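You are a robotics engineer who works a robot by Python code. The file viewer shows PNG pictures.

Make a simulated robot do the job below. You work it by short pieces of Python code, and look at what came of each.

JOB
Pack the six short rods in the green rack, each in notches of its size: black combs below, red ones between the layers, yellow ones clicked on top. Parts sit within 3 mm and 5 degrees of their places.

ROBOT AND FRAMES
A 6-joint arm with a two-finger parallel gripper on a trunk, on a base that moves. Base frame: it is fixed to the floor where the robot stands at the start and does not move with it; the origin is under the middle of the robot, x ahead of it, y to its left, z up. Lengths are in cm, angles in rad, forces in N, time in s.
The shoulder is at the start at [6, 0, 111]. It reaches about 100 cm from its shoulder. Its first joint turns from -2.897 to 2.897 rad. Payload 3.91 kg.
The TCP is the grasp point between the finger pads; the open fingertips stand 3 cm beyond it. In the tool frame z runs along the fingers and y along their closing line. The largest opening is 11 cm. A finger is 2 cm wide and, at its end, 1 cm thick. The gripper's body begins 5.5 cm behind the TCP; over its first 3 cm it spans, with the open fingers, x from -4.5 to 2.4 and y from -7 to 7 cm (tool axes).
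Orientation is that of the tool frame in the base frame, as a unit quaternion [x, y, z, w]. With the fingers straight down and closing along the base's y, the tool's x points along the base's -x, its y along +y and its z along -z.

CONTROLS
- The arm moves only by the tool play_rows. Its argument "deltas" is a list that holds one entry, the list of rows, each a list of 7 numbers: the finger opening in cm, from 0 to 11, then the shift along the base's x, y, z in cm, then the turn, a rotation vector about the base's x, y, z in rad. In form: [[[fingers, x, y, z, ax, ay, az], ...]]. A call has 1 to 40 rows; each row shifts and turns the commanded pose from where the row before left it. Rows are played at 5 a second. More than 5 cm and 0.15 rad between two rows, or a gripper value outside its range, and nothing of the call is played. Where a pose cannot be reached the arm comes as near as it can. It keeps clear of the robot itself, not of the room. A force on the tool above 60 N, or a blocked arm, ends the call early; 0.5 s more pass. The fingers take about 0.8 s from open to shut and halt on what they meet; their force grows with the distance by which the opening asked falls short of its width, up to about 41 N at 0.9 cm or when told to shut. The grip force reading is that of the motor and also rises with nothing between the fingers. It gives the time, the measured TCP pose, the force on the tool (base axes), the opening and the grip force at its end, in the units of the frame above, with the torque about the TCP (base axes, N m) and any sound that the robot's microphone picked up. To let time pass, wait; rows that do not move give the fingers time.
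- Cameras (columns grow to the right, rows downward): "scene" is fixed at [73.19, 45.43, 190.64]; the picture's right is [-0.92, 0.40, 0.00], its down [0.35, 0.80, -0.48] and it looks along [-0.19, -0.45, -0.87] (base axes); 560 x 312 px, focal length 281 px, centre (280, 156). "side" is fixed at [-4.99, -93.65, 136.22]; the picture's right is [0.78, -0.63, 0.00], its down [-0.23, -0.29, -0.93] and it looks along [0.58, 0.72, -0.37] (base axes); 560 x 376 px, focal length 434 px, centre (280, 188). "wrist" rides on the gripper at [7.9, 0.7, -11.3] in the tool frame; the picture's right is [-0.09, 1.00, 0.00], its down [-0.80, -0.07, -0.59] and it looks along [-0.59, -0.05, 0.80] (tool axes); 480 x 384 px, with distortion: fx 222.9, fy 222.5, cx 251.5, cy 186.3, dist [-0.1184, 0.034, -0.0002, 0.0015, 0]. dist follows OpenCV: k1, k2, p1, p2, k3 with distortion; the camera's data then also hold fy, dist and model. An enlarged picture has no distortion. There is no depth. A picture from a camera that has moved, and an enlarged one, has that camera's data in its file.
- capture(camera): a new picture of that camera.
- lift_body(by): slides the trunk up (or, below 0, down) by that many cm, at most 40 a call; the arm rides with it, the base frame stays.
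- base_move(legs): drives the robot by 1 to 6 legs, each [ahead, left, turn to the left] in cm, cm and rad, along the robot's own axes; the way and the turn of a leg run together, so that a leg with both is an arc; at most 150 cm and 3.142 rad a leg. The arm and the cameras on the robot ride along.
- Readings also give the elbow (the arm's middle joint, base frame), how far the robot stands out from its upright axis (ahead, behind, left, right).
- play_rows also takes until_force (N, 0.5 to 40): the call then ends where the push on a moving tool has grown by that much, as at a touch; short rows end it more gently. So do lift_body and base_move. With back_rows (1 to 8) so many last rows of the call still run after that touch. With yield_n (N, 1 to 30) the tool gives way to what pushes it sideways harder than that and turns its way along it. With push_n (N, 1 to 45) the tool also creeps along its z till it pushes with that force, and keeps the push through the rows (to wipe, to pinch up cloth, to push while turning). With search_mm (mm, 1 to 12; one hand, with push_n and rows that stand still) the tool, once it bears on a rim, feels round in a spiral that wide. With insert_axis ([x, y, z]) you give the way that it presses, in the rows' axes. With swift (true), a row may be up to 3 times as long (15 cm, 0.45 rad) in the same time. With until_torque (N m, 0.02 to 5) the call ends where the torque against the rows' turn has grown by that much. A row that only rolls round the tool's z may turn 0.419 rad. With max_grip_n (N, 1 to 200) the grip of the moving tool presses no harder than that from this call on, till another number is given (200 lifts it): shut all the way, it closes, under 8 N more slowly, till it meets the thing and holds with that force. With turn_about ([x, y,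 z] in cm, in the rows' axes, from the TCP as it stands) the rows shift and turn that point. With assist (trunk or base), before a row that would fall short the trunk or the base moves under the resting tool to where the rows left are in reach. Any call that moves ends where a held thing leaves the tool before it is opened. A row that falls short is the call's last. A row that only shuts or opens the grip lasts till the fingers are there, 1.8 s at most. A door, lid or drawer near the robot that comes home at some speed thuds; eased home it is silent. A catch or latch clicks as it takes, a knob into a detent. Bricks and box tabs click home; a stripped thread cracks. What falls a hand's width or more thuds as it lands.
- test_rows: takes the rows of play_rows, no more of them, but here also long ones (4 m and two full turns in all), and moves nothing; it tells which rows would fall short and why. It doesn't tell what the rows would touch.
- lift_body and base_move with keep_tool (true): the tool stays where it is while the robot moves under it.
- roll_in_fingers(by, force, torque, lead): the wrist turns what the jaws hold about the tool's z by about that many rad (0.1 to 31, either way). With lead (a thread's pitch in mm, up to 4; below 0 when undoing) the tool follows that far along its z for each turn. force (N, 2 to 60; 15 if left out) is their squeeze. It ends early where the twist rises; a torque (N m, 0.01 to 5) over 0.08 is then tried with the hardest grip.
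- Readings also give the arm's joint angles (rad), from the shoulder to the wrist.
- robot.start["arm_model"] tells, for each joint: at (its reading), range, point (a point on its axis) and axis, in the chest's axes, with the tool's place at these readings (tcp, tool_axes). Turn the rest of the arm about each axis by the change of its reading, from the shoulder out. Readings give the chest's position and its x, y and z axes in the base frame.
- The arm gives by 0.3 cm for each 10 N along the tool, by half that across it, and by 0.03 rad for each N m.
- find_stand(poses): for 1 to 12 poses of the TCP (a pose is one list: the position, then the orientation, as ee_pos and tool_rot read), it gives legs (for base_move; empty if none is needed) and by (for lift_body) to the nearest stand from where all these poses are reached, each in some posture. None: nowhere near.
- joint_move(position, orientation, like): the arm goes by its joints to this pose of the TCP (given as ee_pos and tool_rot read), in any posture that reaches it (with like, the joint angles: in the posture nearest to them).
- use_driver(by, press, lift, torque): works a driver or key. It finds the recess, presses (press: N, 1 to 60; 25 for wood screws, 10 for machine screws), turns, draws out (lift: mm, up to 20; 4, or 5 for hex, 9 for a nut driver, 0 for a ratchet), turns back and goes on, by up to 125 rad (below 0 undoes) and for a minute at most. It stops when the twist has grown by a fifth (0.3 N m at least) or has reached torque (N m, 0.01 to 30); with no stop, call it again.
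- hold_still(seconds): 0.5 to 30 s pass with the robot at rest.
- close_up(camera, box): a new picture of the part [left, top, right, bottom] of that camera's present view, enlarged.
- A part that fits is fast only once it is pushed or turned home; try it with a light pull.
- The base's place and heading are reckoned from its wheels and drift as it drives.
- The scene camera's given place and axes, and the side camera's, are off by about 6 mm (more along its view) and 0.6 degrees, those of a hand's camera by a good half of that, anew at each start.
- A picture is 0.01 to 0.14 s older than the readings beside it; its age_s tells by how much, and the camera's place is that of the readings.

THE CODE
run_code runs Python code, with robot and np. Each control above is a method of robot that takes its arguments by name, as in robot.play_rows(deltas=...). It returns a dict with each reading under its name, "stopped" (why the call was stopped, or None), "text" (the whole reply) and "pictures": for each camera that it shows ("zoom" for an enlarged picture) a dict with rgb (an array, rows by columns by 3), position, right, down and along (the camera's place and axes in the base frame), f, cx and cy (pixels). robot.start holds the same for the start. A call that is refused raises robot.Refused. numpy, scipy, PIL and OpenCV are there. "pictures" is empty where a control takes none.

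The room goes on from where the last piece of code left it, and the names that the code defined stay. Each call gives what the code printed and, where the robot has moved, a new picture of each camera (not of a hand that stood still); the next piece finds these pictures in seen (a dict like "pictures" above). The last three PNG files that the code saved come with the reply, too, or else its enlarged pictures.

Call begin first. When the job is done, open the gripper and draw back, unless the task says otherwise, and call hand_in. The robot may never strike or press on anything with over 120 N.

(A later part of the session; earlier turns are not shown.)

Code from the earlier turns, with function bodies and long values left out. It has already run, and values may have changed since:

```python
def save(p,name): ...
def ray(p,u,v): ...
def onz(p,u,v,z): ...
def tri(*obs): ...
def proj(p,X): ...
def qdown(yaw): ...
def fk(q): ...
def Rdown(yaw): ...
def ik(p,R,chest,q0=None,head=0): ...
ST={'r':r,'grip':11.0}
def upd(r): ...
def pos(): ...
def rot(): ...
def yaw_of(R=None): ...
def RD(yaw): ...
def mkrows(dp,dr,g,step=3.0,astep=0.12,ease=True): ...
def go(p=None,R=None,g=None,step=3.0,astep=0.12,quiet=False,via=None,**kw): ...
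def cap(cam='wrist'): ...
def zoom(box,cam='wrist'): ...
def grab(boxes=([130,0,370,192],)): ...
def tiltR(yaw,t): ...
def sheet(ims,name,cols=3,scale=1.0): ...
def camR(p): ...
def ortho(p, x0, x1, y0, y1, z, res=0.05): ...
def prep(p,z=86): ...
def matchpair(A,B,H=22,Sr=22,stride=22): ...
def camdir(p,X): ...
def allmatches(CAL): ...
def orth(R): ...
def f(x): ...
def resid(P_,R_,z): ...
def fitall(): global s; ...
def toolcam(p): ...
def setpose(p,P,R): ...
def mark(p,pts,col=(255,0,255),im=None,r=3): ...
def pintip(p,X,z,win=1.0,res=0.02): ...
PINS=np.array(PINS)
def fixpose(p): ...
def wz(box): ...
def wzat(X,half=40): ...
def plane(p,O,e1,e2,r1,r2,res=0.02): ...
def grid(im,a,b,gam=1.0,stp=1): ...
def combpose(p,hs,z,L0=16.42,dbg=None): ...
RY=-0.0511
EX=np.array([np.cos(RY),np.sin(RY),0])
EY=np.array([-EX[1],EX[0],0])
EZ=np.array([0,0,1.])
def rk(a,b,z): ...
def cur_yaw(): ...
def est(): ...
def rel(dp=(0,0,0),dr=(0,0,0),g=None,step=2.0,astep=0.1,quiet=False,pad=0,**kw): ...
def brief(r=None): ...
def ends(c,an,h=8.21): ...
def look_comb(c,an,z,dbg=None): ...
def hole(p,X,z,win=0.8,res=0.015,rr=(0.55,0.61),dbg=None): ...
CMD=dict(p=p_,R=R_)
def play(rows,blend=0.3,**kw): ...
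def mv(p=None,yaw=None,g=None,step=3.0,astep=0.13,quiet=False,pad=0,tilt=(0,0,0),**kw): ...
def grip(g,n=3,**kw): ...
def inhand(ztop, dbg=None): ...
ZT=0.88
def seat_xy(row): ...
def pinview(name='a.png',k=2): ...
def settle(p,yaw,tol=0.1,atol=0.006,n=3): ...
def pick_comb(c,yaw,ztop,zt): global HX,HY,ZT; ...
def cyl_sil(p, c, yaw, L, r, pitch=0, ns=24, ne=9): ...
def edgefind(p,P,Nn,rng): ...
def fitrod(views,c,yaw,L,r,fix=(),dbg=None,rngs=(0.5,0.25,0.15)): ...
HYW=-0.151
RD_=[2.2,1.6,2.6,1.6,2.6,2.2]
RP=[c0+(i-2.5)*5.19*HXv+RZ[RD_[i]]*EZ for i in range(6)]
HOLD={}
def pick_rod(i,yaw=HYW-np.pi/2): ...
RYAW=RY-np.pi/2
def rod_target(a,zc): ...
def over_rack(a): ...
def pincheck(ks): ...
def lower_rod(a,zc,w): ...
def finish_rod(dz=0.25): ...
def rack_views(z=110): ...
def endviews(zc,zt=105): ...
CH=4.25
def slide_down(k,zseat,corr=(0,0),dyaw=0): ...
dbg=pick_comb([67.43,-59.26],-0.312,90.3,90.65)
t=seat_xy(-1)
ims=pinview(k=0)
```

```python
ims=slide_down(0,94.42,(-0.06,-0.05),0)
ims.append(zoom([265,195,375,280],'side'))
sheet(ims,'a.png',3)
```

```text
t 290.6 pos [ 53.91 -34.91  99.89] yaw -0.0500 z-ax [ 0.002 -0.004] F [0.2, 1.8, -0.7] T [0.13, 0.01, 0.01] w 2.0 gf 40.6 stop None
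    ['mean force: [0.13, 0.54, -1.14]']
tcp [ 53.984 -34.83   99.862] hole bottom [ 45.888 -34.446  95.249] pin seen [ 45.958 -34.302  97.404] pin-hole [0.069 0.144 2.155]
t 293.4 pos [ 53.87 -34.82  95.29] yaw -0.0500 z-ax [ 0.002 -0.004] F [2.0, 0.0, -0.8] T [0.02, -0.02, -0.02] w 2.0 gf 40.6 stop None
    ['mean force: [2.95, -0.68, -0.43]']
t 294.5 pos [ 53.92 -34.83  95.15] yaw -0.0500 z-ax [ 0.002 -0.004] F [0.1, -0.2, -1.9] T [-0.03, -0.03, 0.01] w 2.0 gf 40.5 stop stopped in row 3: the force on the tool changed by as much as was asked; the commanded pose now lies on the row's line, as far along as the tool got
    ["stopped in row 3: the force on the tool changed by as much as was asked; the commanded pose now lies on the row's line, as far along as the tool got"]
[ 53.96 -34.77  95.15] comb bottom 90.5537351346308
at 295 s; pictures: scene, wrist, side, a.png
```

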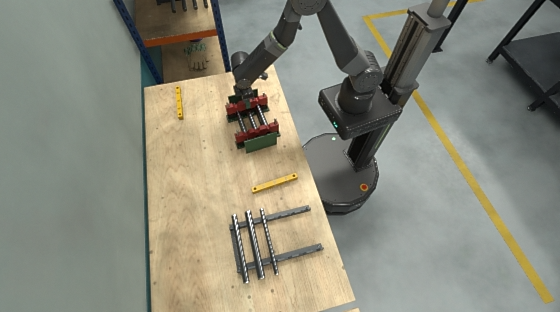

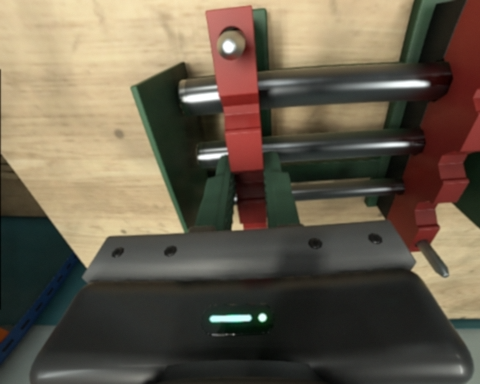

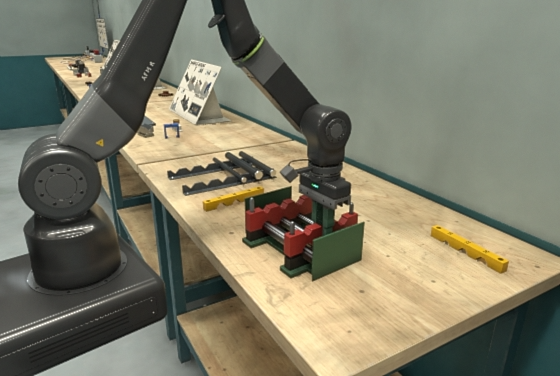

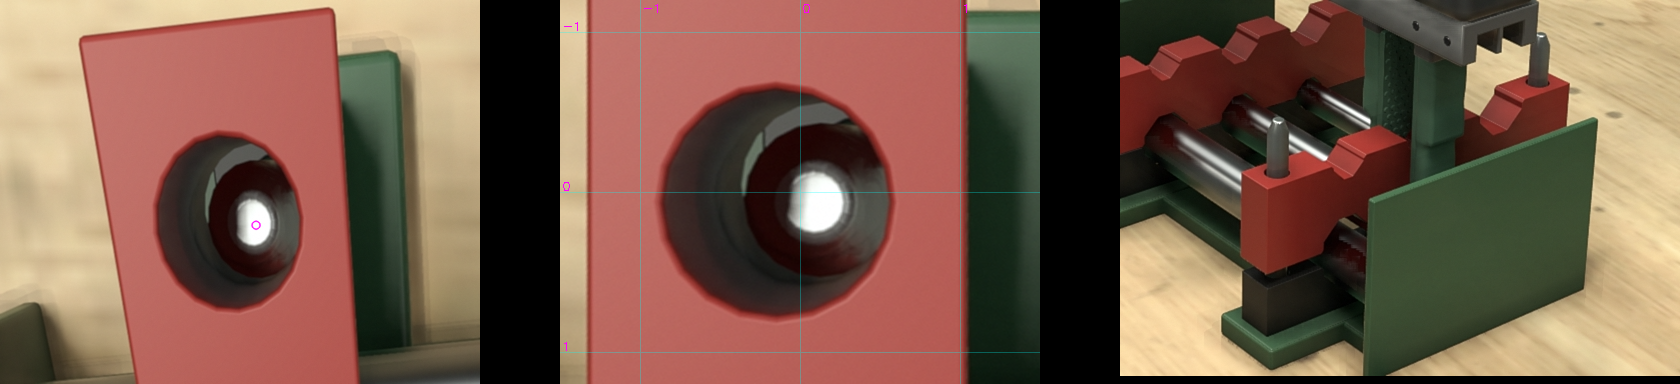

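```python
t=seat_xy(-1);print(t)
rel([0.13,0.03,0],pad=2)
r=rel([0,0,-1.3],step=0.15,until_force=6)
print(est()[0],'comb bottom',est()[0][2]-ZT-CH)
sheet([cap(),zoom([265,195,375,280],'side')],'a.png',3)
```

```text
[ 54.095 -34.744   0.   ]
t 295.2 pos [ 54.01 -34.76  95.19] yaw -0.0500 z-ax [-0.    -0.004] F [-1.3, -0.1, -0.4] T [0.0, -0.02, 0.01] w 2.0 gf 40.1 stop None
    ['mean force: [-0.07, 0.22, -1.4]']
t 297.5 pos [ 54.14 -34.9   94.37] yaw -0.0500 z-ax [-0.    -0.002] F [0.1, -0.1, -1.3] T [0.02, -0.06, 0.0] w 2.0 gf 40.6 stop stopped in row 9: the force on the tool changed by as much as was asked; the commanded pose now lies on the row's line, as far along as the tool got
    ["stopped in row 9: the force on the tool changed by as much as was asked; the commanded pose now lies on the row's line, as far along as the tool got"]
[ 54.148 -34.842  94.412] comb bottom 89.81603437806436
at 297 s; pictures: scene, wrist, side, a.png
```

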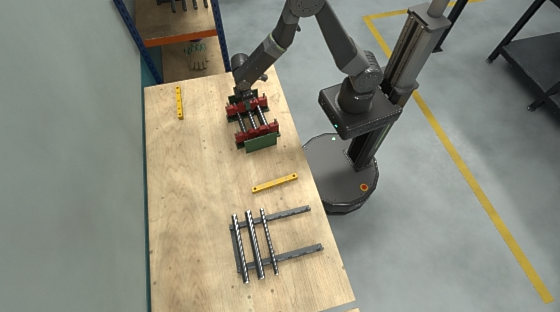

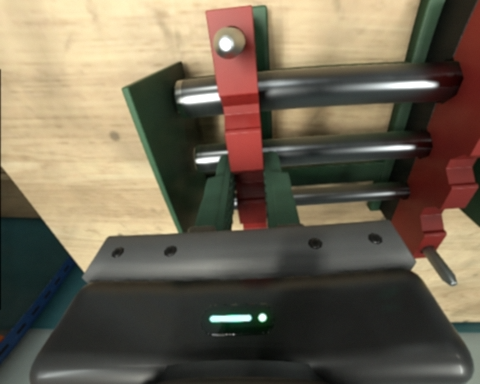

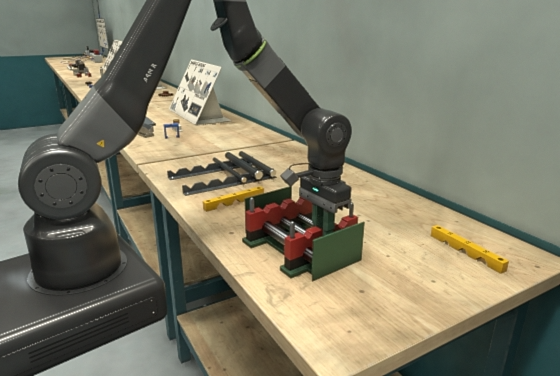

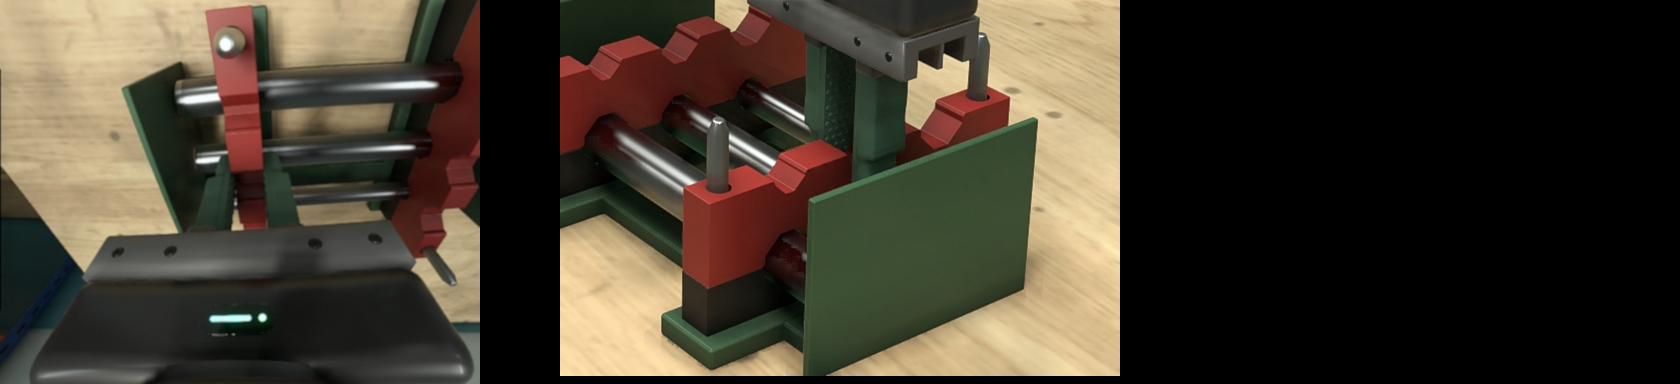

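```python
grip(3.6,3)
rel([0,0,11],step=2.5)
mv([60,-2,106],-1.0,quiet=True)
ims=pick_rod(3)
sheet(ims+[zoom([155,115,295,215],'side')],'a.png',3)
```

```text
t 298.6 pos [ 54.14 -34.91  94.4 ] yaw -0.0500 z-ax [-0.    -0.002] F [-0.6, 0.2, 1.0] T [0.03, 0.03, -0.01] w 3.58 gf 0.1 stop None
    ['mean force: [-0.09, 0.11, -0.26]']
t 300.2 pos [ 53.84 -34.91 105.5 ] yaw -0.0500 z-ax [-0.    -0.002] F [0.4, -1.0, -0.2] T [-0.01, -0.01, -0.01] w 3.58 gf 0.2 stop None
t 309.4 pos [67.07 23.25 90.48] yaw -1.7237 z-ax [0.004 0.001] F [0.8, -0.4, -0.1] T [0.01, 0.02, 0.04] w 3.11 gf 0.0 stop None
  settled err [0.043 0.    0.084] [ 0.003  0.005 -0.004]
t 311.0 pos [67.16 23.03 90.52] yaw -1.7181 z-ax [-0.007  0.002] F [-1.1, 0.3, 0.7] T [0.0, -0.01, -0.05] w 1.57 gf 4.2 stop None
    ['mean force: [-0.36, 0.08, 0.12]']
t 312.2 pos [67.16 23.04 90.52] yaw -1.7194 z-ax [-0.007  0.002] F [1.5, -1.3, -0.4] T [0.02, 0.0, 0.0] w 1.53 gf 39.6 stop None
    ['mean force: [0.49, -0.97, 0.36]']
grasp [67.194 23.093 90.474] rod in tool [-0.015 -0.025  1.974]
t 313.9 pos [67.09 22.95 92.79] yaw -1.7180 z-ax [-0.009  0.001] F [-0.5, -0.4, -3.7] T [0.0, 0.02, 0.02] w 1.52 gf 40.0 stop None
    ['mean force: [0.2, 0.06, -3.36]']
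at 314 s; pictures: scene, wrist, side, a.png
```

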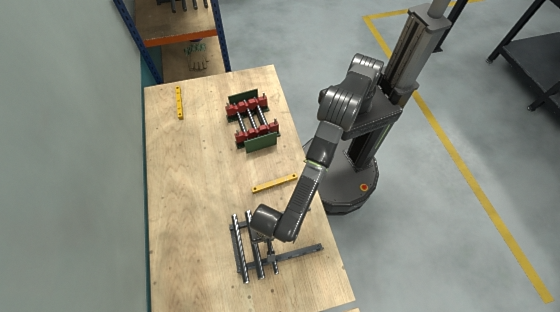

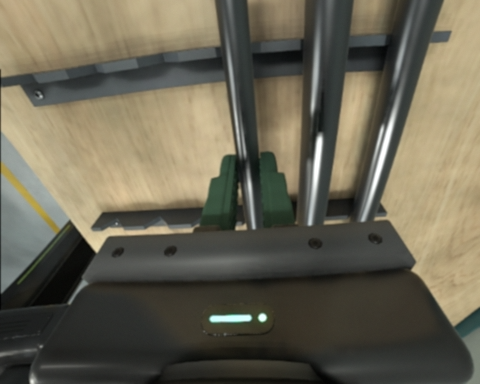

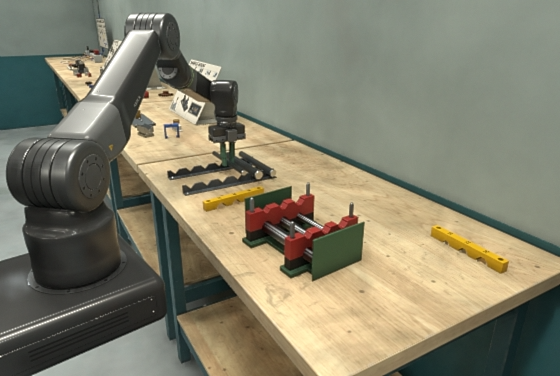

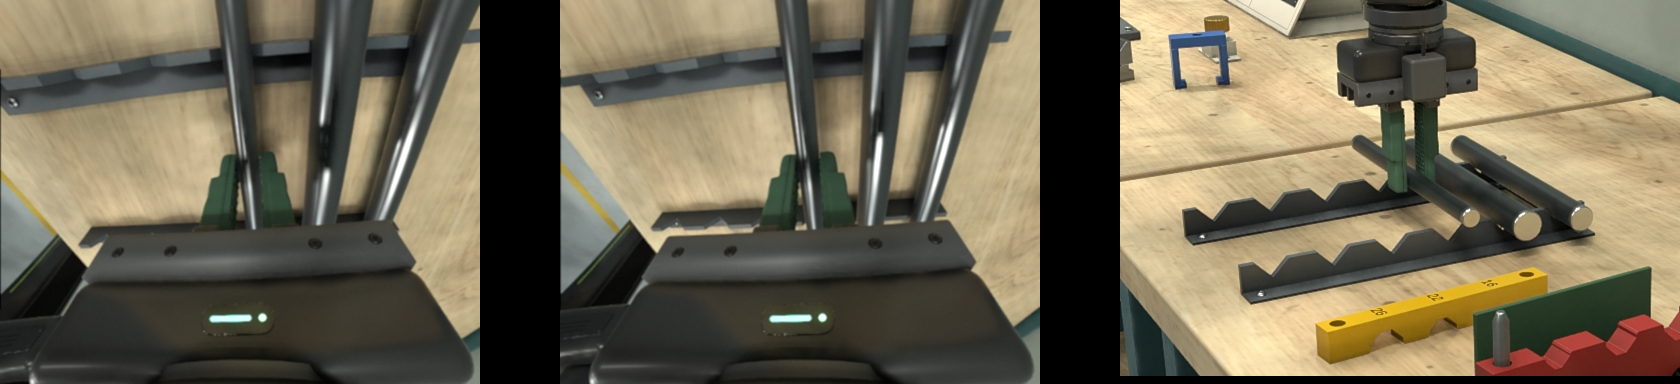

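```python
over_rack(-4.8);pincheck([2])
lower_rod(-4.8,94.12,4)
sheet([cap(),zoom([235,160,385,280],'side'),zoom([210,80,300,160],'scene')],'a.png',3)
```

```text
t 323.2 pos [ 49.66 -26.82  99.69] yaw -1.6217 z-ax [ 0.001 -0.001] F [0.6, -0.1, -3.4] T [0.02, -0.01, -0.01] w 1.52 gf 39.7 stop None
    ['mean force: [0.15, -0.03, -3.92]']
  settled err [-0.08  -0.074 -0.087] [-0.001 -0.001  0.   ]
pin 2 (np.float64(-0.03841545424010186), np.float64(-0.032003950936204666))
t 325.6 pos [ 49.93 -27.1   97.12] yaw -1.6217 z-ax [ 0.001 -0.001] F [0.0, -0.1, -4.5] T [-0.02, 0.01, 0.03] w 1.52 gf 39.6 stop None
    ['mean force: [-0.24, 0.09, -4.26]']
  settled err [ 0.01   0.037 -0.044] [-0.001 -0.002  0.   ]
t 328.2 pos [ 49.66 -26.76  96.41] yaw -1.6217 z-ax [0. 0.] F [0.9, 0.8, -2.2] T [0.02, -0.01, -0.02] w 1.52 gf 39.2 stop stopped in row 8: the force on the tool changed by as much as was asked; the commanded pose now lies on the row's line, as far along as the tool got
    ["stopped in row 8: the force on the tool changed by as much as was asked; the commanded pose now lies on the row's line, as far along as the tool got"]
rod centre in rack -4.918230984679129 0.15577406382377207 94.44033253899835
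t 328.8 pos [ 49.66 -26.76  96.4 ] yaw -1.6217 z-ax [0. 0.] F [-0.1, -0.3, -3.1] T [0.06, -0.02, 0.0] w 1.52 gf 39.3 stop None
    ['mean force: [0.74, -0.08, -2.83]']
at 329 s; pictures: scene, wrist, side, a.png
```

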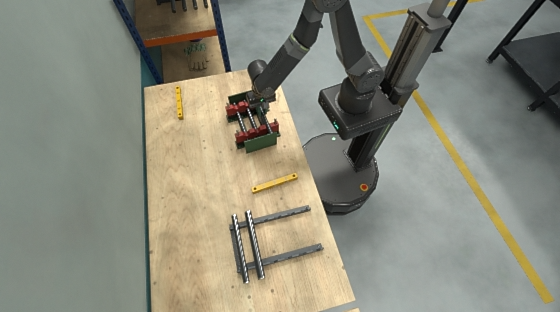

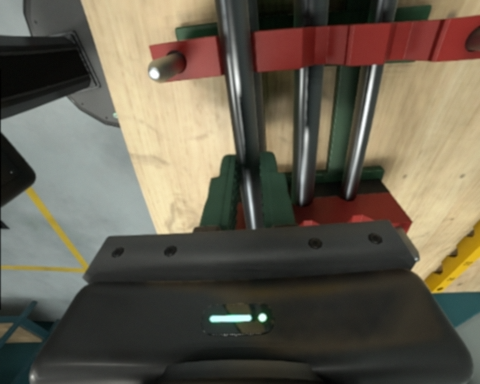

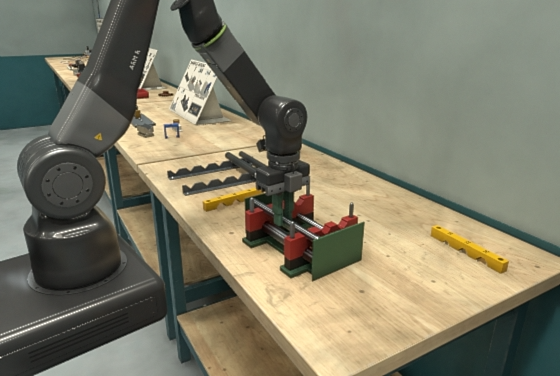

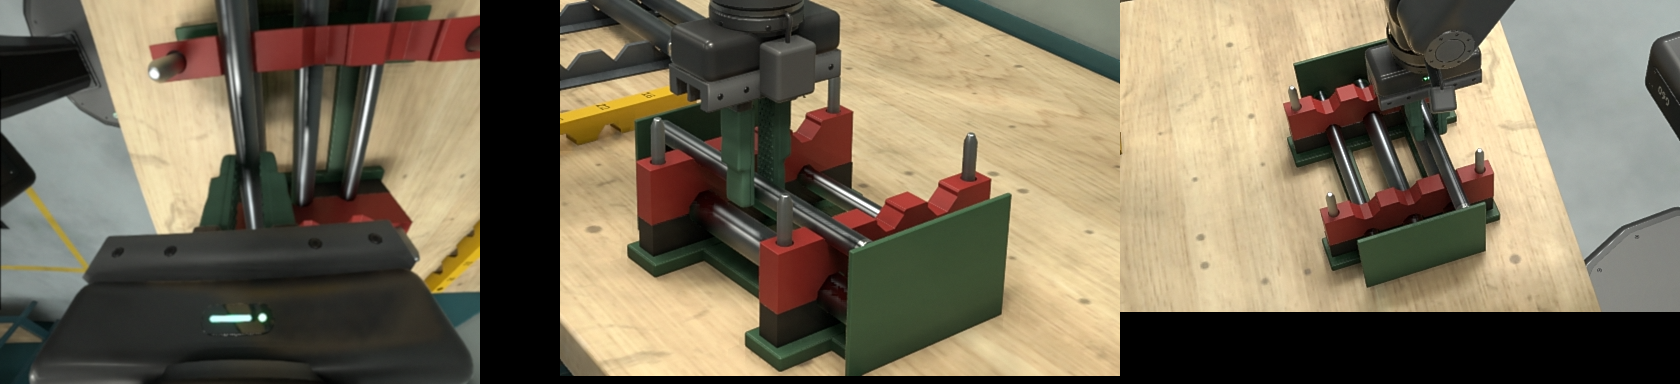

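```python
def rodc():
    q,R=est();c=q+R.apply(HOLD['off']);o=np.array([(c-rk(0,0,0))@EX,(c-rk(0,0,0))@EY,c[2]]);print('rod centre in rack',o);return o
rel(0.1*EX-0.12*EY+0.05*EZ,pad=2);rodc()
r=rel([0,0,-0.7],step=0.1,until_force=4);rodc()
```

```text
t 329.5 pos [ 49.74 -27.11  96.43] yaw -1.6217 z-ax [-0.001 -0.001] F [-0.8, 0.7, -3.6] T [0.01, -0.01, -0.01] w 1.52 gf 39.7 stop None
    ['mean force: [0.19, 0.31, -3.97]']
rod centre in rack [-4.814 -0.071 94.421]
t 330.8 pos [ 49.76 -27.08  96.4 ] yaw -1.6217 z-ax [ 0.001 -0.001] F [-0.1, -0.1, -3.7] T [0.01, -0.02, 0.04] w 1.52 gf 39.4 stop stopped in row 4: the force on the tool changed by as much as was asked; the commanded pose now lies on the row's line, as far along as the tool got
    ["stopped in row 4: the force on the tool changed by as much as was asked; the commanded pose now lies on the row's line, as far along as the tool got"]
rod centre in rack [-4.791 -0.037 94.392]
at 331 s; pictures: scene, wrist, side
```

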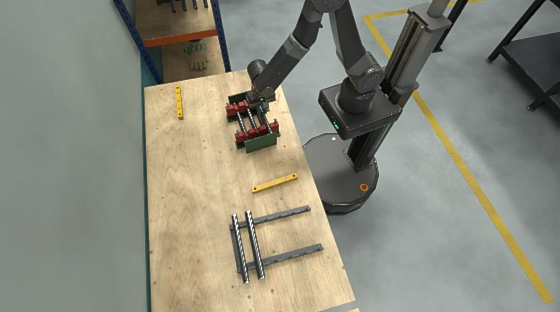

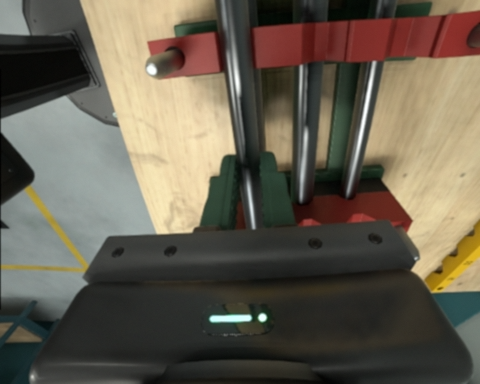

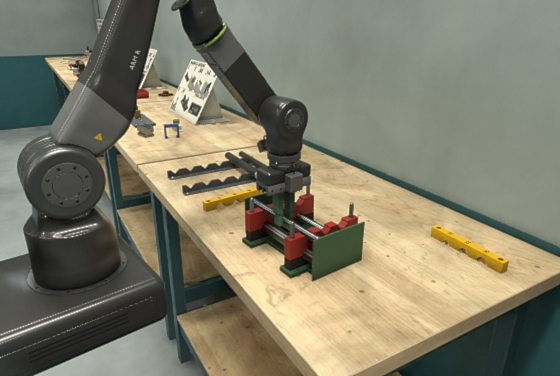

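```python
finish_rod(0.25)
mv([66,5,105],HYW-np.pi/2,g=3.7,quiet=True)
c=RP[5];p0=CMD['p']
rows=[[3.7,*map(float,np.array([c[0],c[1],98])-p0),0,0,0],[3.7,0,0,float(c[2]+1.9-98),0,0,0]]
print(robot.test_rows(deltas=[rows])['text'])
```

```text
t 332.2 pos [ 49.76 -27.07  96.38] yaw -1.6245 z-ax [ 0.001 -0.002] F [-0.6, 0.1, 1.4] T [0.0, 0.01, -0.09] w 1.52 gf 39.2 stop None
    ['mean force: [-0.55, -0.1, 1.71]']
rod centre in rack -4.788316431535406 -0.03021574341884739 94.37091837833833
t 333.8 pos [ 49.71 -26.95  96.25] yaw -1.6217 z-ax [-0.001 -0.001] F [0.4, 0.1, 0.0] T [0.0, -0.03, 0.03] w 2.54 gf 0.0 stop None
    ['mean force: [0.01, -0.47, -0.58]']
t 336.3 pos [ 49.88 -26.88 104.82] yaw -1.6217 z-ax [-0.001 -0.001] F [0.6, -0.7, -0.1] T [0.0, 0.0, 0.0] w 2.54 gf 0.0 stop None
every row is in reach
at 340 s; pictures: scene, wrist, side
```

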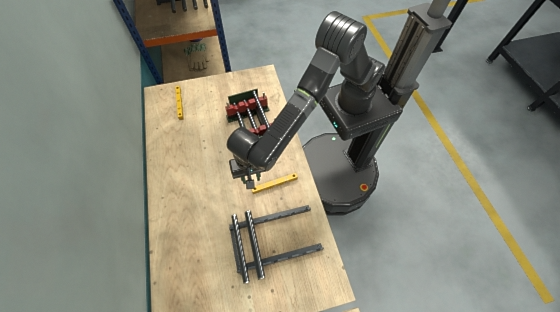

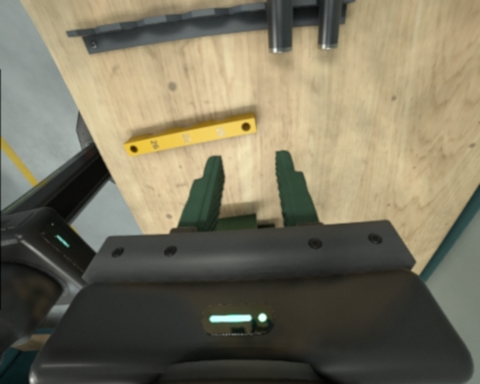

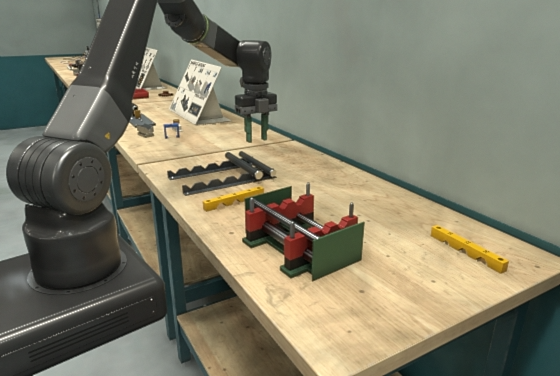

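```python
def pick_rod(i,yaw=HYW-np.pi/2,zh=98):
    d=RD_[i];c=RP[i];zt=c[2]+1.9
    mv([c[0],c[1],zh],yaw,g=d+1.5,quiet=True,step=2)
    mv([c[0],c[1],zt+3.5],yaw,quiet=True,step=1.5)
    settle([c[0],c[1],zt+3.5],yaw,0.2,0.01)
    r=mv([c[0],c[1],zt],yaw,until_force=6,step=1)
    assert not r['stopped']
    settle([c[0],c[1],zt],yaw,0.1,0.006)
    grip(d-0.1,2);grip(0,3)
    gp,gR=est();HOLD['off']=gR.inv().apply(c-gp);HOLD['d']=d
    print('grasp',gp,'rod in tool',HOLD['off'])
    a=cap()
    rel([0,0,2.5],step=0.7,pad=3)
    return [a,cap()]
ims=pick_rod(5)
print(ST['r']['joint angles'])
sheet(ims+[zoom([175,115,315,215],'side')],'a.png',3)
```

```text
settled err [-0.109 -0.114 -0.102] [-0.004 -0.005  0.002]
t 345.6 pos [77.27 21.4  90.74] yaw -1.7209 z-ax [ 0.003 -0.003] F [-0.5, -0.2, -0.3] T [0.01, -0.01, 0.0] w 3.73 gf 0.1 stop None
  settled err [ 0.091  0.075 -0.   ] [0.    0.005 0.003]
t 347.9 pos [77.55 21.58 90.87] yaw -1.7222 z-ax [-0.004  0.004] F [0.2, -1.7, 1.1] T [-0.02, -0.02, 0.06] w 2.17 gf 4.5 stop None
    ['mean force: [-0.02, -0.69, -0.07]']
t 349.1 pos [77.55 21.6  90.87] yaw -1.7209 z-ax [-0.004  0.002] F [-0.5, -3.1, -0.8] T [-0.03, 0.01, 0.01] w 2.14 gf 39.5 stop None
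    ['mean force: [-0.01, -2.27, -0.4]']
grasp [77.526 21.648 90.819] rod in tool [-0.142 -0.081  1.869]
t 351.5 pos [77.4  21.58 93.26] yaw -1.7209 z-ax [-0.007  0.002] F [-0.3, 0.7, -6.5] T [0.01, -0.05, 0.03] w 2.14 gf 39.3 stop None
    ['mean force: [-0.13, 0.23, -7.17]']
[-0.602, 1.454, 0.0, 0.171, 0.005, 1.518, 2.323]
at 351 s; pictures: scene, wrist, side, a.png
```

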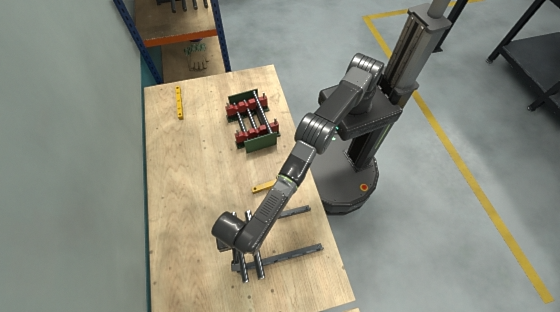

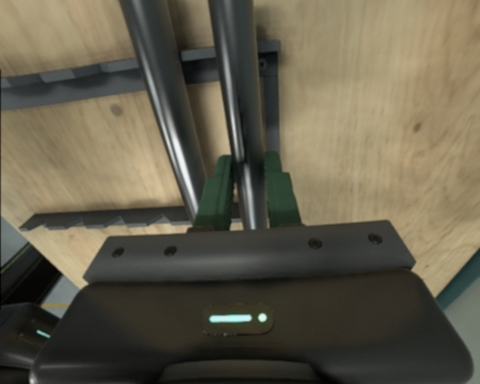

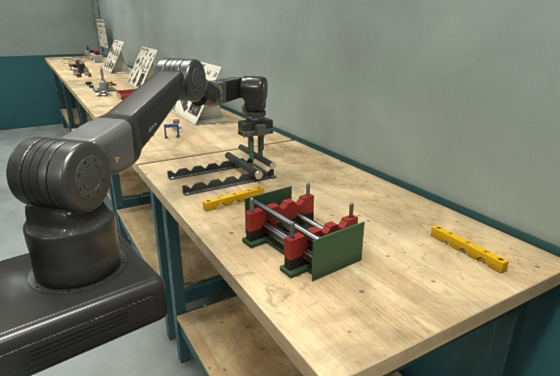

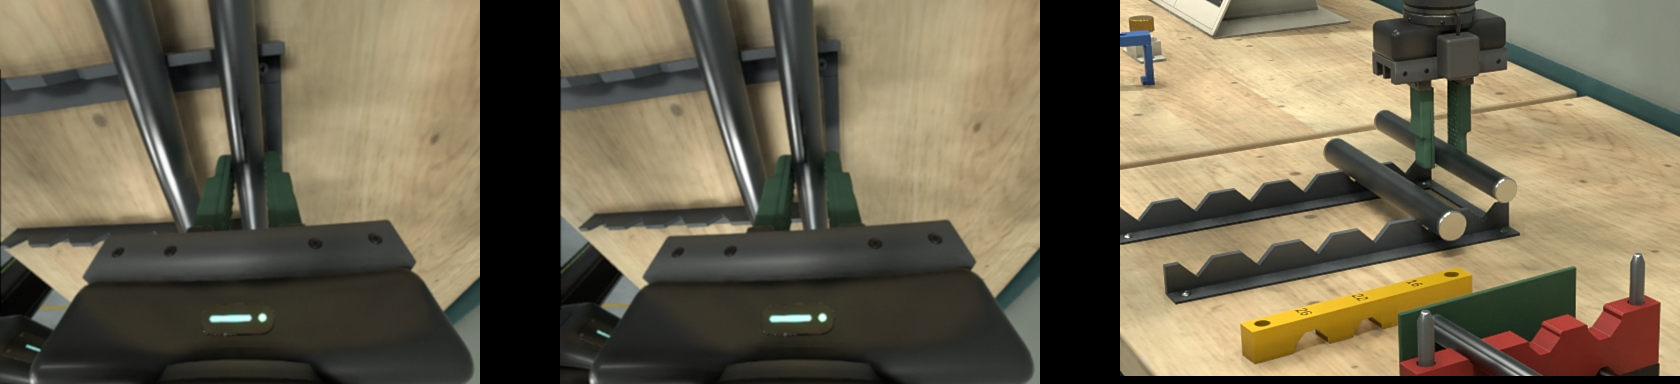

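```python
rel([0,0,2.5],step=1,quiet=True)
rel([-5,-3,3],step=1.5,quiet=True)
over_rack(0);pincheck([2,3])
lower_rod(0,94.3,5)
sheet([cap(),zoom([235,160,385,280],'side'),zoom([210,80,300,160],'scene')],'a.png',3)
```

```text
t 362.6 pos [ 54.6  -27.16  99.44] yaw -1.6245 z-ax [0.004 0.004] F [-0.2, 0.3, -7.4] T [-0.03, 0.0, 0.03] w 2.14 gf 39.9 stop None
    ['mean force: [0.1, 0.13, -7.13]']
  settled err [ 0.093 -0.041 -0.025] [ 0.003 -0.003 -0.001]
pin 2 (np.float64(-0.017420005376615148), np.float64(-0.05095628923576456))
pin 3 (np.float64(0.04454478593187411), np.float64(-0.08783941055291421))
t 364.8 pos [ 54.52 -27.22  97.13] yaw -1.6245 z-ax [0.004 0.004] F [-0.7, -0.2, -7.0] T [-0.03, 0.0, 0.01] w 2.14 gf 39.8 stop None
    ['mean force: [0.11, 0.09, -7.08]']
  settled err [-0.009 -0.061  0.007] [ 0.003 -0.004 -0.001]
t 367.0 pos [ 54.62 -27.34  96.31] yaw -1.6232 z-ax [ 0.003 -0.   ] F [-0.4, -0.6, -6.7] T [-0.02, 0.01, 0.0] w 2.14 gf 38.5 stop stopped in row 8: the force on the tool changed by as much as was asked; the commanded pose now lies on the row's line, as far along as the tool got
    ["stopped in row 8: the force on the tool changed by as much as was asked; the commanded pose now lies on the row's line, as far along as the tool got"]
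rod centre in rack 0.0096550805143924 -0.2051213202671656 94.40050323022938
t 367.6 pos [ 54.62 -27.33  96.31] yaw -1.6232 z-ax [ 0.003 -0.   ] F [-0.1, 0.2, -6.8] T [0.05, -0.01, 0.02] w 2.14 gf 39.7 stop None
    ['mean force: [-0.35, -0.26, -6.68]']
at 368 s; pictures: scene, wrist, side, a.png
```

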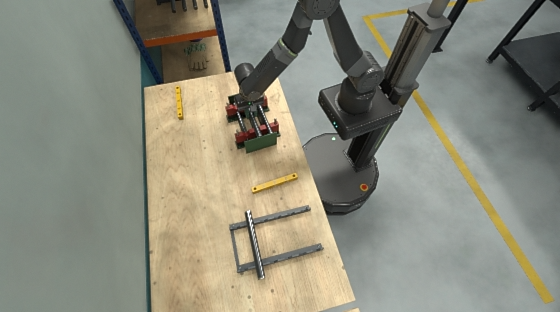

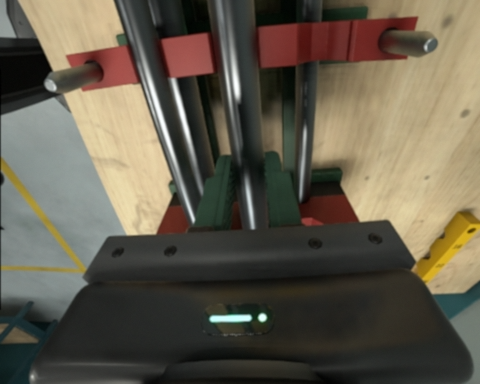

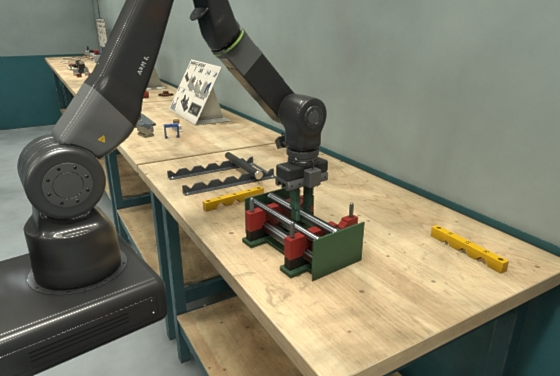

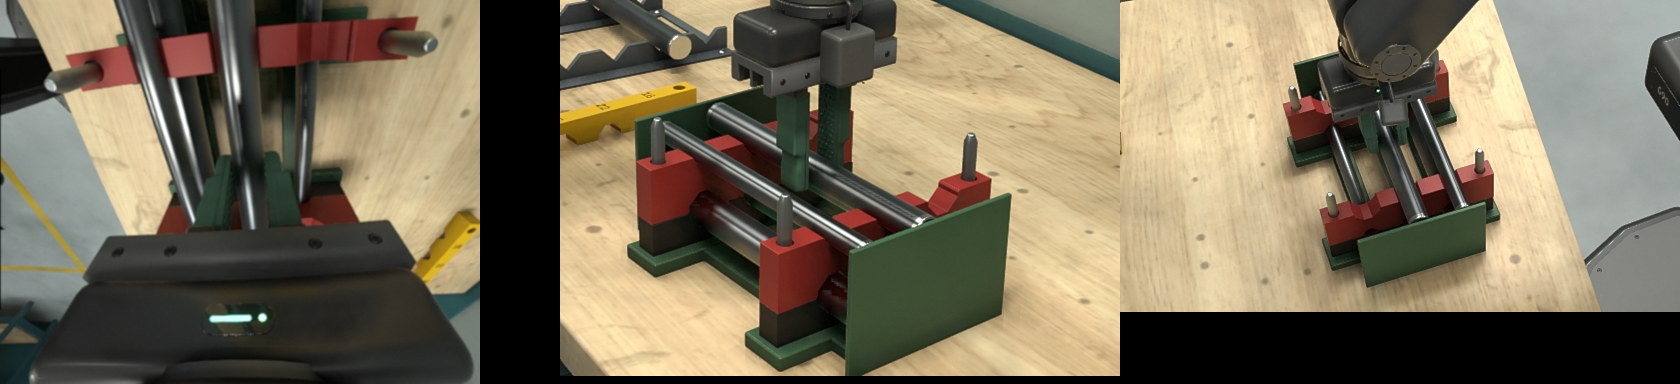

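```python
rel(0.13*EY+0.04*EZ,pad=2);o=rodc()
if abs(o[1])>0.1:
    rel(-0.6*o[1]*EY,pad=2);o=rodc()
finish_rod(0.3)
mv([64,3,105],HYW-np.pi/2,quiet=True)
ims=pick_rod(4)
sheet(ims+[zoom([175,115,315,215],'side')],'a.png',3)
```

```text
t 368.3 pos [ 54.66 -27.15  96.31] yaw -1.6217 z-ax [ 0.003 -0.   ] F [0.3, -0.2, -6.8] T [0.0, 0.01, -0.02] w 2.14 gf 39.0 stop None
    ['mean force: [-0.09, 0.07, -6.88]']
rod centre in rack [ 0.053  0.039 94.517]
t 369.8 pos [ 54.6  -27.16  96.37] yaw -1.6217 z-ax [-0.001  0.001] F [-1.9, -0.4, -4.9] T [0.08, 0.0, 0.06] w 2.14 gf 39.4 stop None
    ['mean force: [-2.79, -0.49, -3.49]']
rod centre in rack -0.04128790134399517 0.014777098761345406 94.47544807260469
t 371.6 pos [ 54.59 -27.11  96.38] yaw -1.6203 z-ax [0. 0.] F [-0.8, 0.6, 0.1] T [-0.02, -0.01, 0.0] w 3.16 gf 0.0 stop None
    ['mean force: [-0.28, -0.08, -1.6]']
t 374.1 pos [ 54.75 -27.15 104.87] yaw -1.6203 z-ax [0. 0.] F [-0.1, 0.3, 0.1] T [-0.01, -0.01, 0.0] w 3.16 gf 0.0 stop None
  settled err [ 0.043  0.066 -0.044] [-0.002  0.002 -0.001]
t 384.3 pos [72.17 22.28 90.99] yaw -1.7237 z-ax [-0.004 -0.001] F [-0.5, -0.5, 0.3] T [0.01, -0.02, 0.02] w 4.15 gf 0.0 stop None
  settled err [ 0.02  -0.007 -0.052] [-0.002  0.002 -0.002]
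t 386.4 pos [72.3  22.28 91.09] yaw -1.7221 z-ax [0.01  0.004] F [3.5, 1.9, -0.5] T [0.03, -0.04, 0.09] w 2.59 gf 4.5 stop None
    ['mean force: [1.62, 0.76, 0.17]']
t 387.4 pos [72.3  22.28 91.09] yaw -1.7208 z-ax [0.011 0.002] F [2.4, 0.7, -0.6] T [0.01, -0.02, -0.02] w 2.55 gf 39.7 stop None
    ['mean force: [2.57, 1.84, -0.03]']
grasp [72.371 22.262 91.105] rod in tool [ 0.021 -0.11   1.854]
t 389.1 pos [72.3  22.23 93.57] yaw -1.7209 z-ax [ 0.006 -0.   ] F [0.1, -0.3, -8.8] T [-0.02, 0.02, 0.0] w 2.55 gf 40.1 stop None
    ['mean force: [-0.06, 0.21, -9.82]']
at 389 s; pictures: scene, wrist, side, a.png
```

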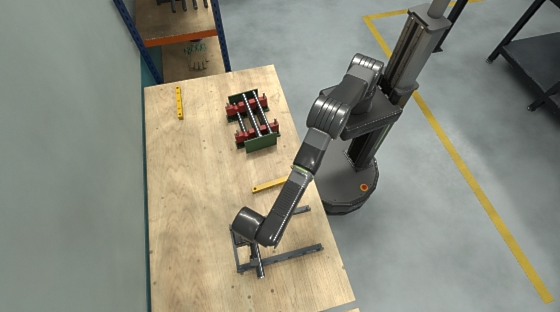

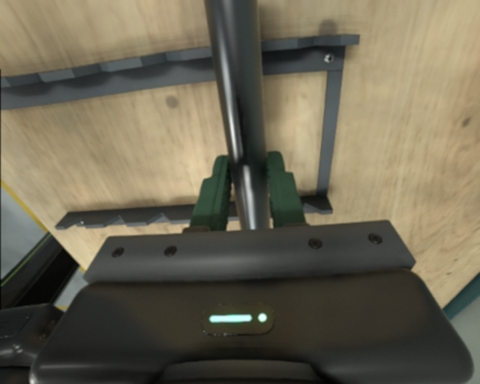

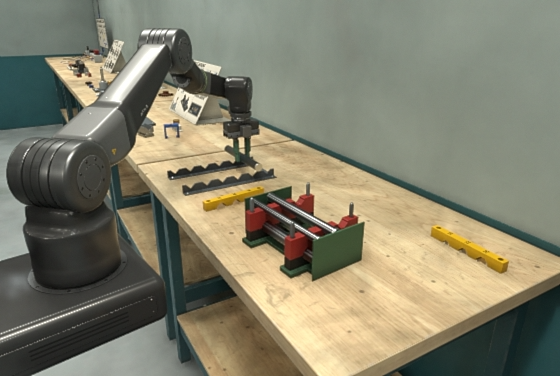

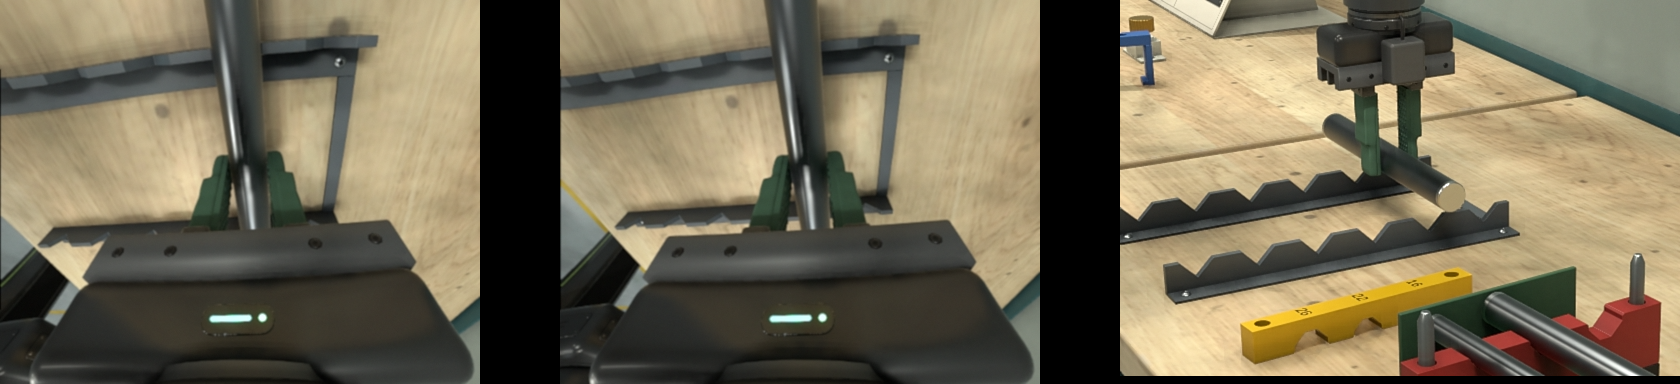

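```python
rel([0,0,2.5],step=1,quiet=True)
rel([-3,-2,3],step=1.5,quiet=True)
over_rack(4.8);pincheck([3])
lower_rod(4.8,94.3,6)
sheet([cap(),zoom([235,160,385,280],'side'),zoom([210,80,300,160],'scene')],'a.png',3)
```

```text
t 399.5 pos [ 59.28 -27.58  99.34] yaw -1.6260 z-ax [-0.004  0.002] F [0.3, 0.2, -9.3] T [0.01, -0.01, -0.02] w 2.55 gf 39.9 stop None
    ['mean force: [0.19, 0.03, -10.3]']
  settled err [-0.017 -0.036  0.157] [-0.002 -0.001 -0.003]
pin 3 (np.float64(0.0030646658458896754), np.float64(-0.05992168074455926))
t 403.0 pos [ 59.26 -27.39  97.13] yaw -1.6175 z-ax [0.002 0.007] F [-0.9, 0.2, -10.2] T [-0.01, -0.03, 0.02] w 2.55 gf 39.9 stop None
    ['mean force: [0.25, 0.35, -9.86]']
  settled err [ 0.058 -0.034 -0.022] [-0.     0.003 -0.002]
t 406.2 pos [ 59.41 -27.67  96.24] yaw -1.6232 z-ax [-0.004  0.004] F [0.2, 0.2, -9.2] T [-0.02, -0.01, -0.04] w 2.55 gf 39.5 stop stopped in row 10: the force on the tool changed by as much as was asked; the commanded pose now lies on the row's line, as far along as the tool got
    ["stopped in row 10: the force on the tool changed by as much as was asked; the commanded pose now lies on the row's line, as far along as the tool got"]
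rod centre in rack 4.769113405185601 -0.09423948674413177 94.44345293161534
t 406.8 pos [ 59.4  -27.68  96.26] yaw -1.6232 z-ax [-0.004  0.004] F [0.7, 0.1, -9.8] T [0.0, 0.02, 0.03] w 2.55 gf 40.1 stop None
    ['mean force: [0.26, -0.21, -9.72]']
at 407 s; pictures: scene, wrist, side, a.png
```

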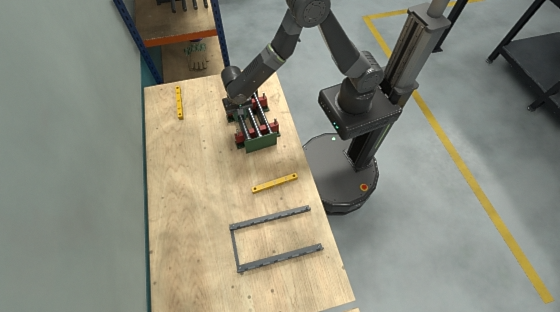

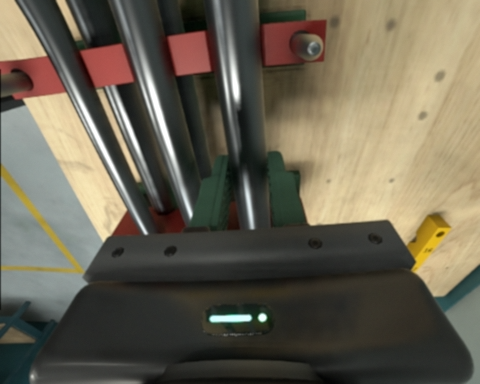

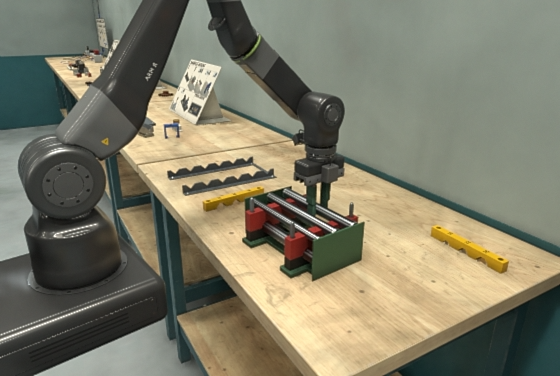

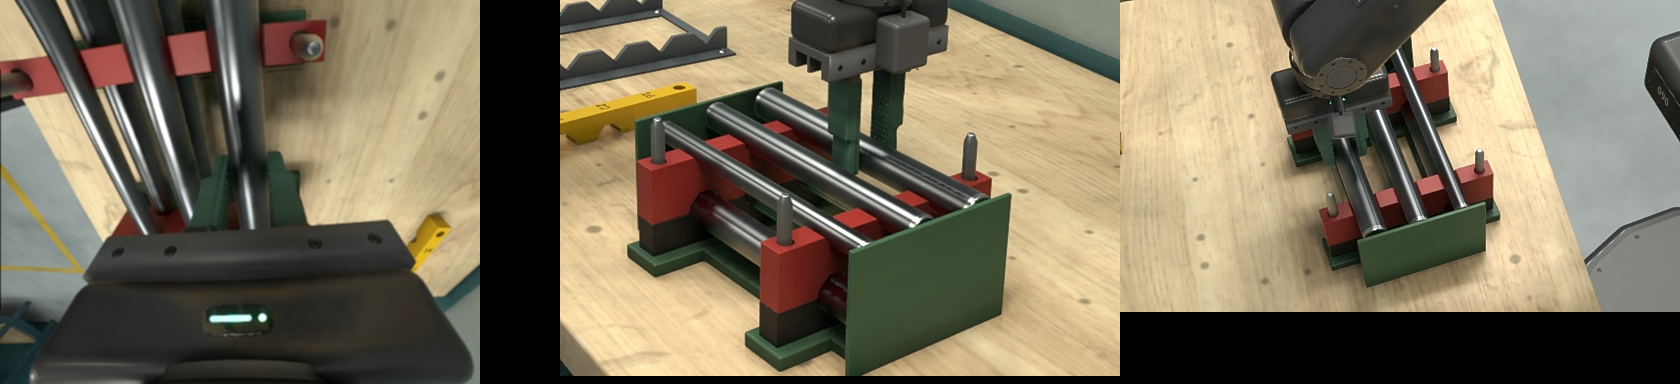

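```python
rel(0.04*EY,quiet=True);rodc()
finish_rod(0.35)
ims,V=endviews(94.3,106)
sheet(ims,'a.png',1)
```

```text
rod centre in rack [ 4.773 -0.095 94.443]
t 408.7 pos [ 59.41 -27.65  96.23] yaw -1.6217 z-ax [0.002 0.004] F [3.4, -1.9, -2.8] T [0.0, -0.09, -0.04] w 2.55 gf 39.4 stop None
    ['mean force: [3.99, -2.18, -2.94]']
rod centre in rack 4.792837104656151 -0.07322085707935369 94.39493468595411
t 410.3 pos [ 59.41 -27.62  96.28] yaw -1.6217 z-ax [0.    0.006] F [0.5, 0.0, -1.8] T [0.0, -0.02, 0.0] w 3.48 gf 0.0 stop None
    ['mean force: [0.08, -0.18, -2.41]']
t 412.6 pos [ 59.27 -27.66 104.62] yaw -1.6217 z-ax [0.    0.006] F [0.6, -0.4, 0.0] T [-0.02, -0.01, 0.04] w 3.48 gf 0.0 stop None
at 417 s; pictures: scene, wrist, side, a.png
```

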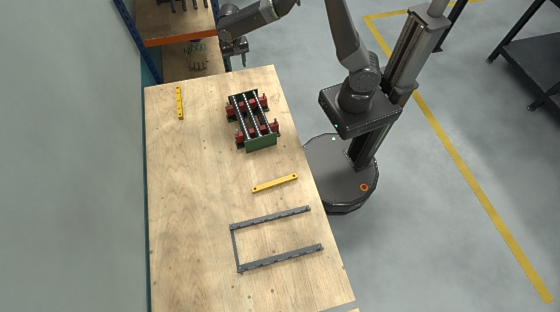

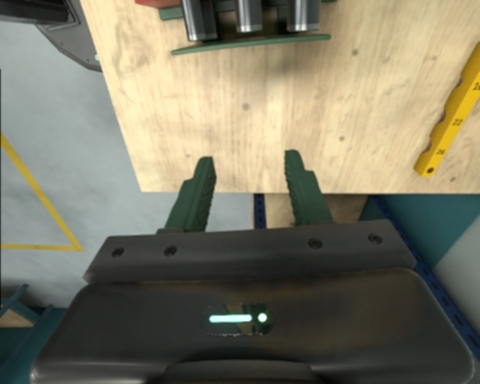

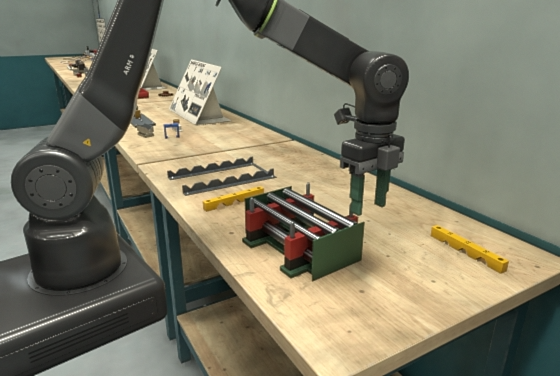

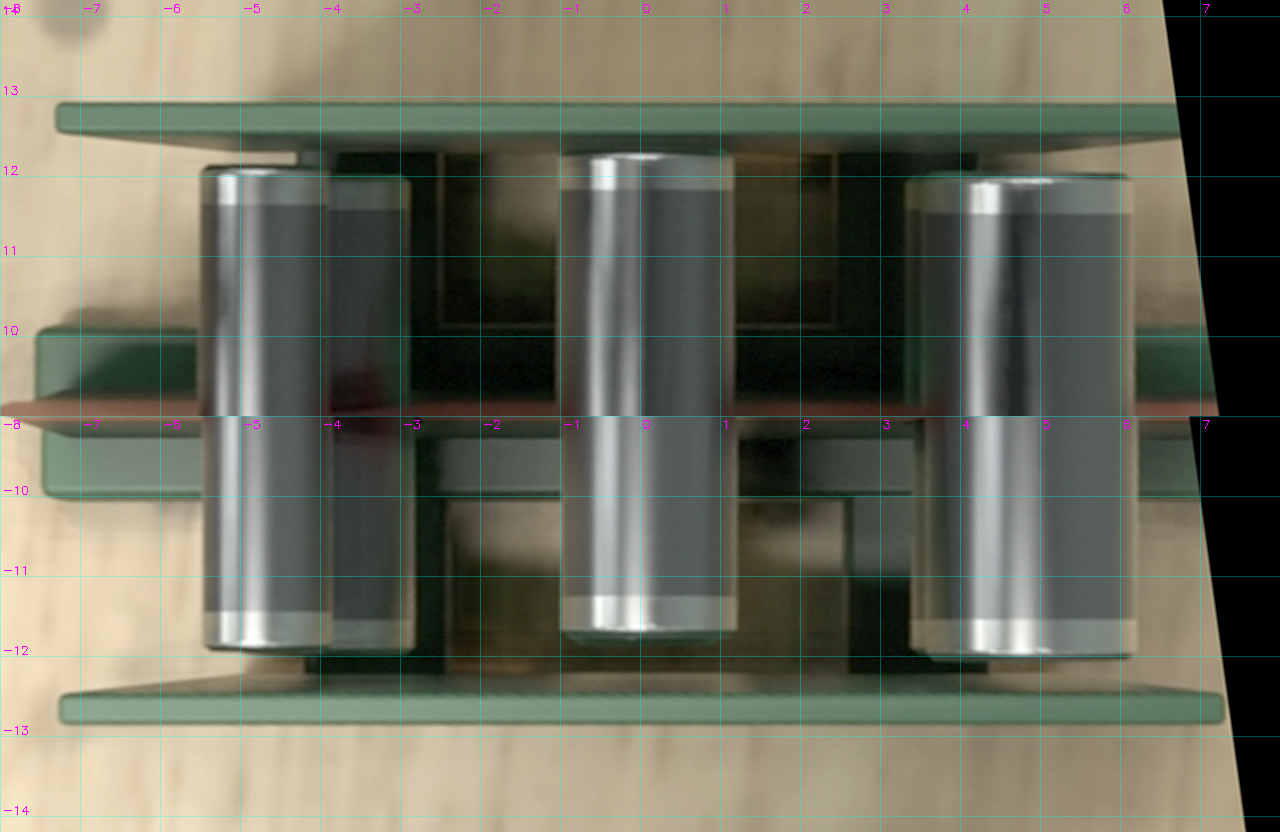

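```python
c=rk(0,0.25,94.35);zt=96.3
mv([c[0],c[1],105],RYAW,g=3.4,quiet=True)
mv([c[0],c[1],zt+3.2],RYAW,quiet=True,step=1.5)
settle([c[0],c[1],zt+3.2],RYAW,0.15,0.01)
r=mv([c[0],c[1],zt],RYAW,until_force=5,step=0.7);assert not r['stopped']
settle([c[0],c[1],zt],RYAW,0.1,0.006)
grip(2.1,2);grip(0,3)
def pinloc():
    # tool place in the rack, from the two near pin tips seen by the hand camera
    e=[]
    for k in (2,3):
        p=wzat(PINS[k],30);X=pintip(p,PINS[k],PINS[k][2],win=0.7,res=0.01);e.append(PINS[k]-X)
    q=p['tcp']+p['R']@[0,0,1.95]+np.mean(e,0)-rk(0,0,0)
    o=np.array([q@EX,q@EY,q[2]]);print('by pins',o,np.array(e)[:,:2].round(2).tolist());return o
o0=pinloc()
gp,gR=est();HOLD['off']=gR.inv().apply(c-gp);HOLD['d']=2.2;print(HOLD)
rel([0,0,0.5],step=0.25,pad=2)
rel(-0.25*EY,step=0.1,pad=2);rodc();o1=pinloc();print('shift',o1-o0)
```

```text
settled err [-0.059 -0.04   0.1  ] [-0.003  0.    -0.001]
t 423.2 pos [ 54.68 -27.06  96.34] yaw -1.6245 z-ax [-0.    -0.003] F [-0.9, -0.3, 0.3] T [0.01, 0.0, 0.0] w 3.34 gf 0.1 stop None
  settled err [ 0.021  0.005 -0.078] [-0.001 -0.001  0.   ]
t 424.6 pos [ 54.62 -26.97  96.32] yaw -1.6217 z-ax [ 0.001 -0.001] F [2.3, 0.5, 0.6] T [0.0, 0.0, 0.03] w 2.21 gf 5.8 stop None
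    ['mean force: [1.31, -0.1, 0.17]']
t 425.8 pos [ 54.62 -26.98  96.32] yaw -1.6189 z-ax [-0.003 -0.003] F [2.8, 0.7, 0.9] T [-0.05, -0.04, 0.03] w 2.15 gf 38.7 stop None
    ['mean force: [3.02, 0.48, 1.18]']
by pins [ 0.345  0.672 94.345] [[0.7, 0.7], [-0.05, 0.02]]
{'off': array([-0.046, -0.038,  1.945]), 'd': 2.2}
t 426.7 pos [ 54.43 -27.1   96.48] yaw -1.6189 z-ax [-0.003  0.003] F [3.8, 0.3, -6.1] T [0.03, -0.06, 0.03] w 2.12 gf 39.8 stop None
    ['mean force: [3.1, -0.26, -6.92]']
t 428.0 pos [ 54.4  -27.18  96.63] yaw -1.6189 z-ax [-0.006  0.003] F [1.4, -0.3, -7.2] T [-0.02, -0.06, 0.02] w 2.12 gf 39.8 stop None
    ['mean force: [1.38, 0.59, -6.89]']
rod centre in rack [-0.166  0.165 94.666]
by pins [-0.106  0.188 94.661] [[0.12, -0.02], [-0.08, -0.03]]
shift [-0.451 -0.485  0.316]
at 428 s; pictures: scene, wrist, side, 833_zoom.png, 841_zoom.png, 843_zoom.png
```

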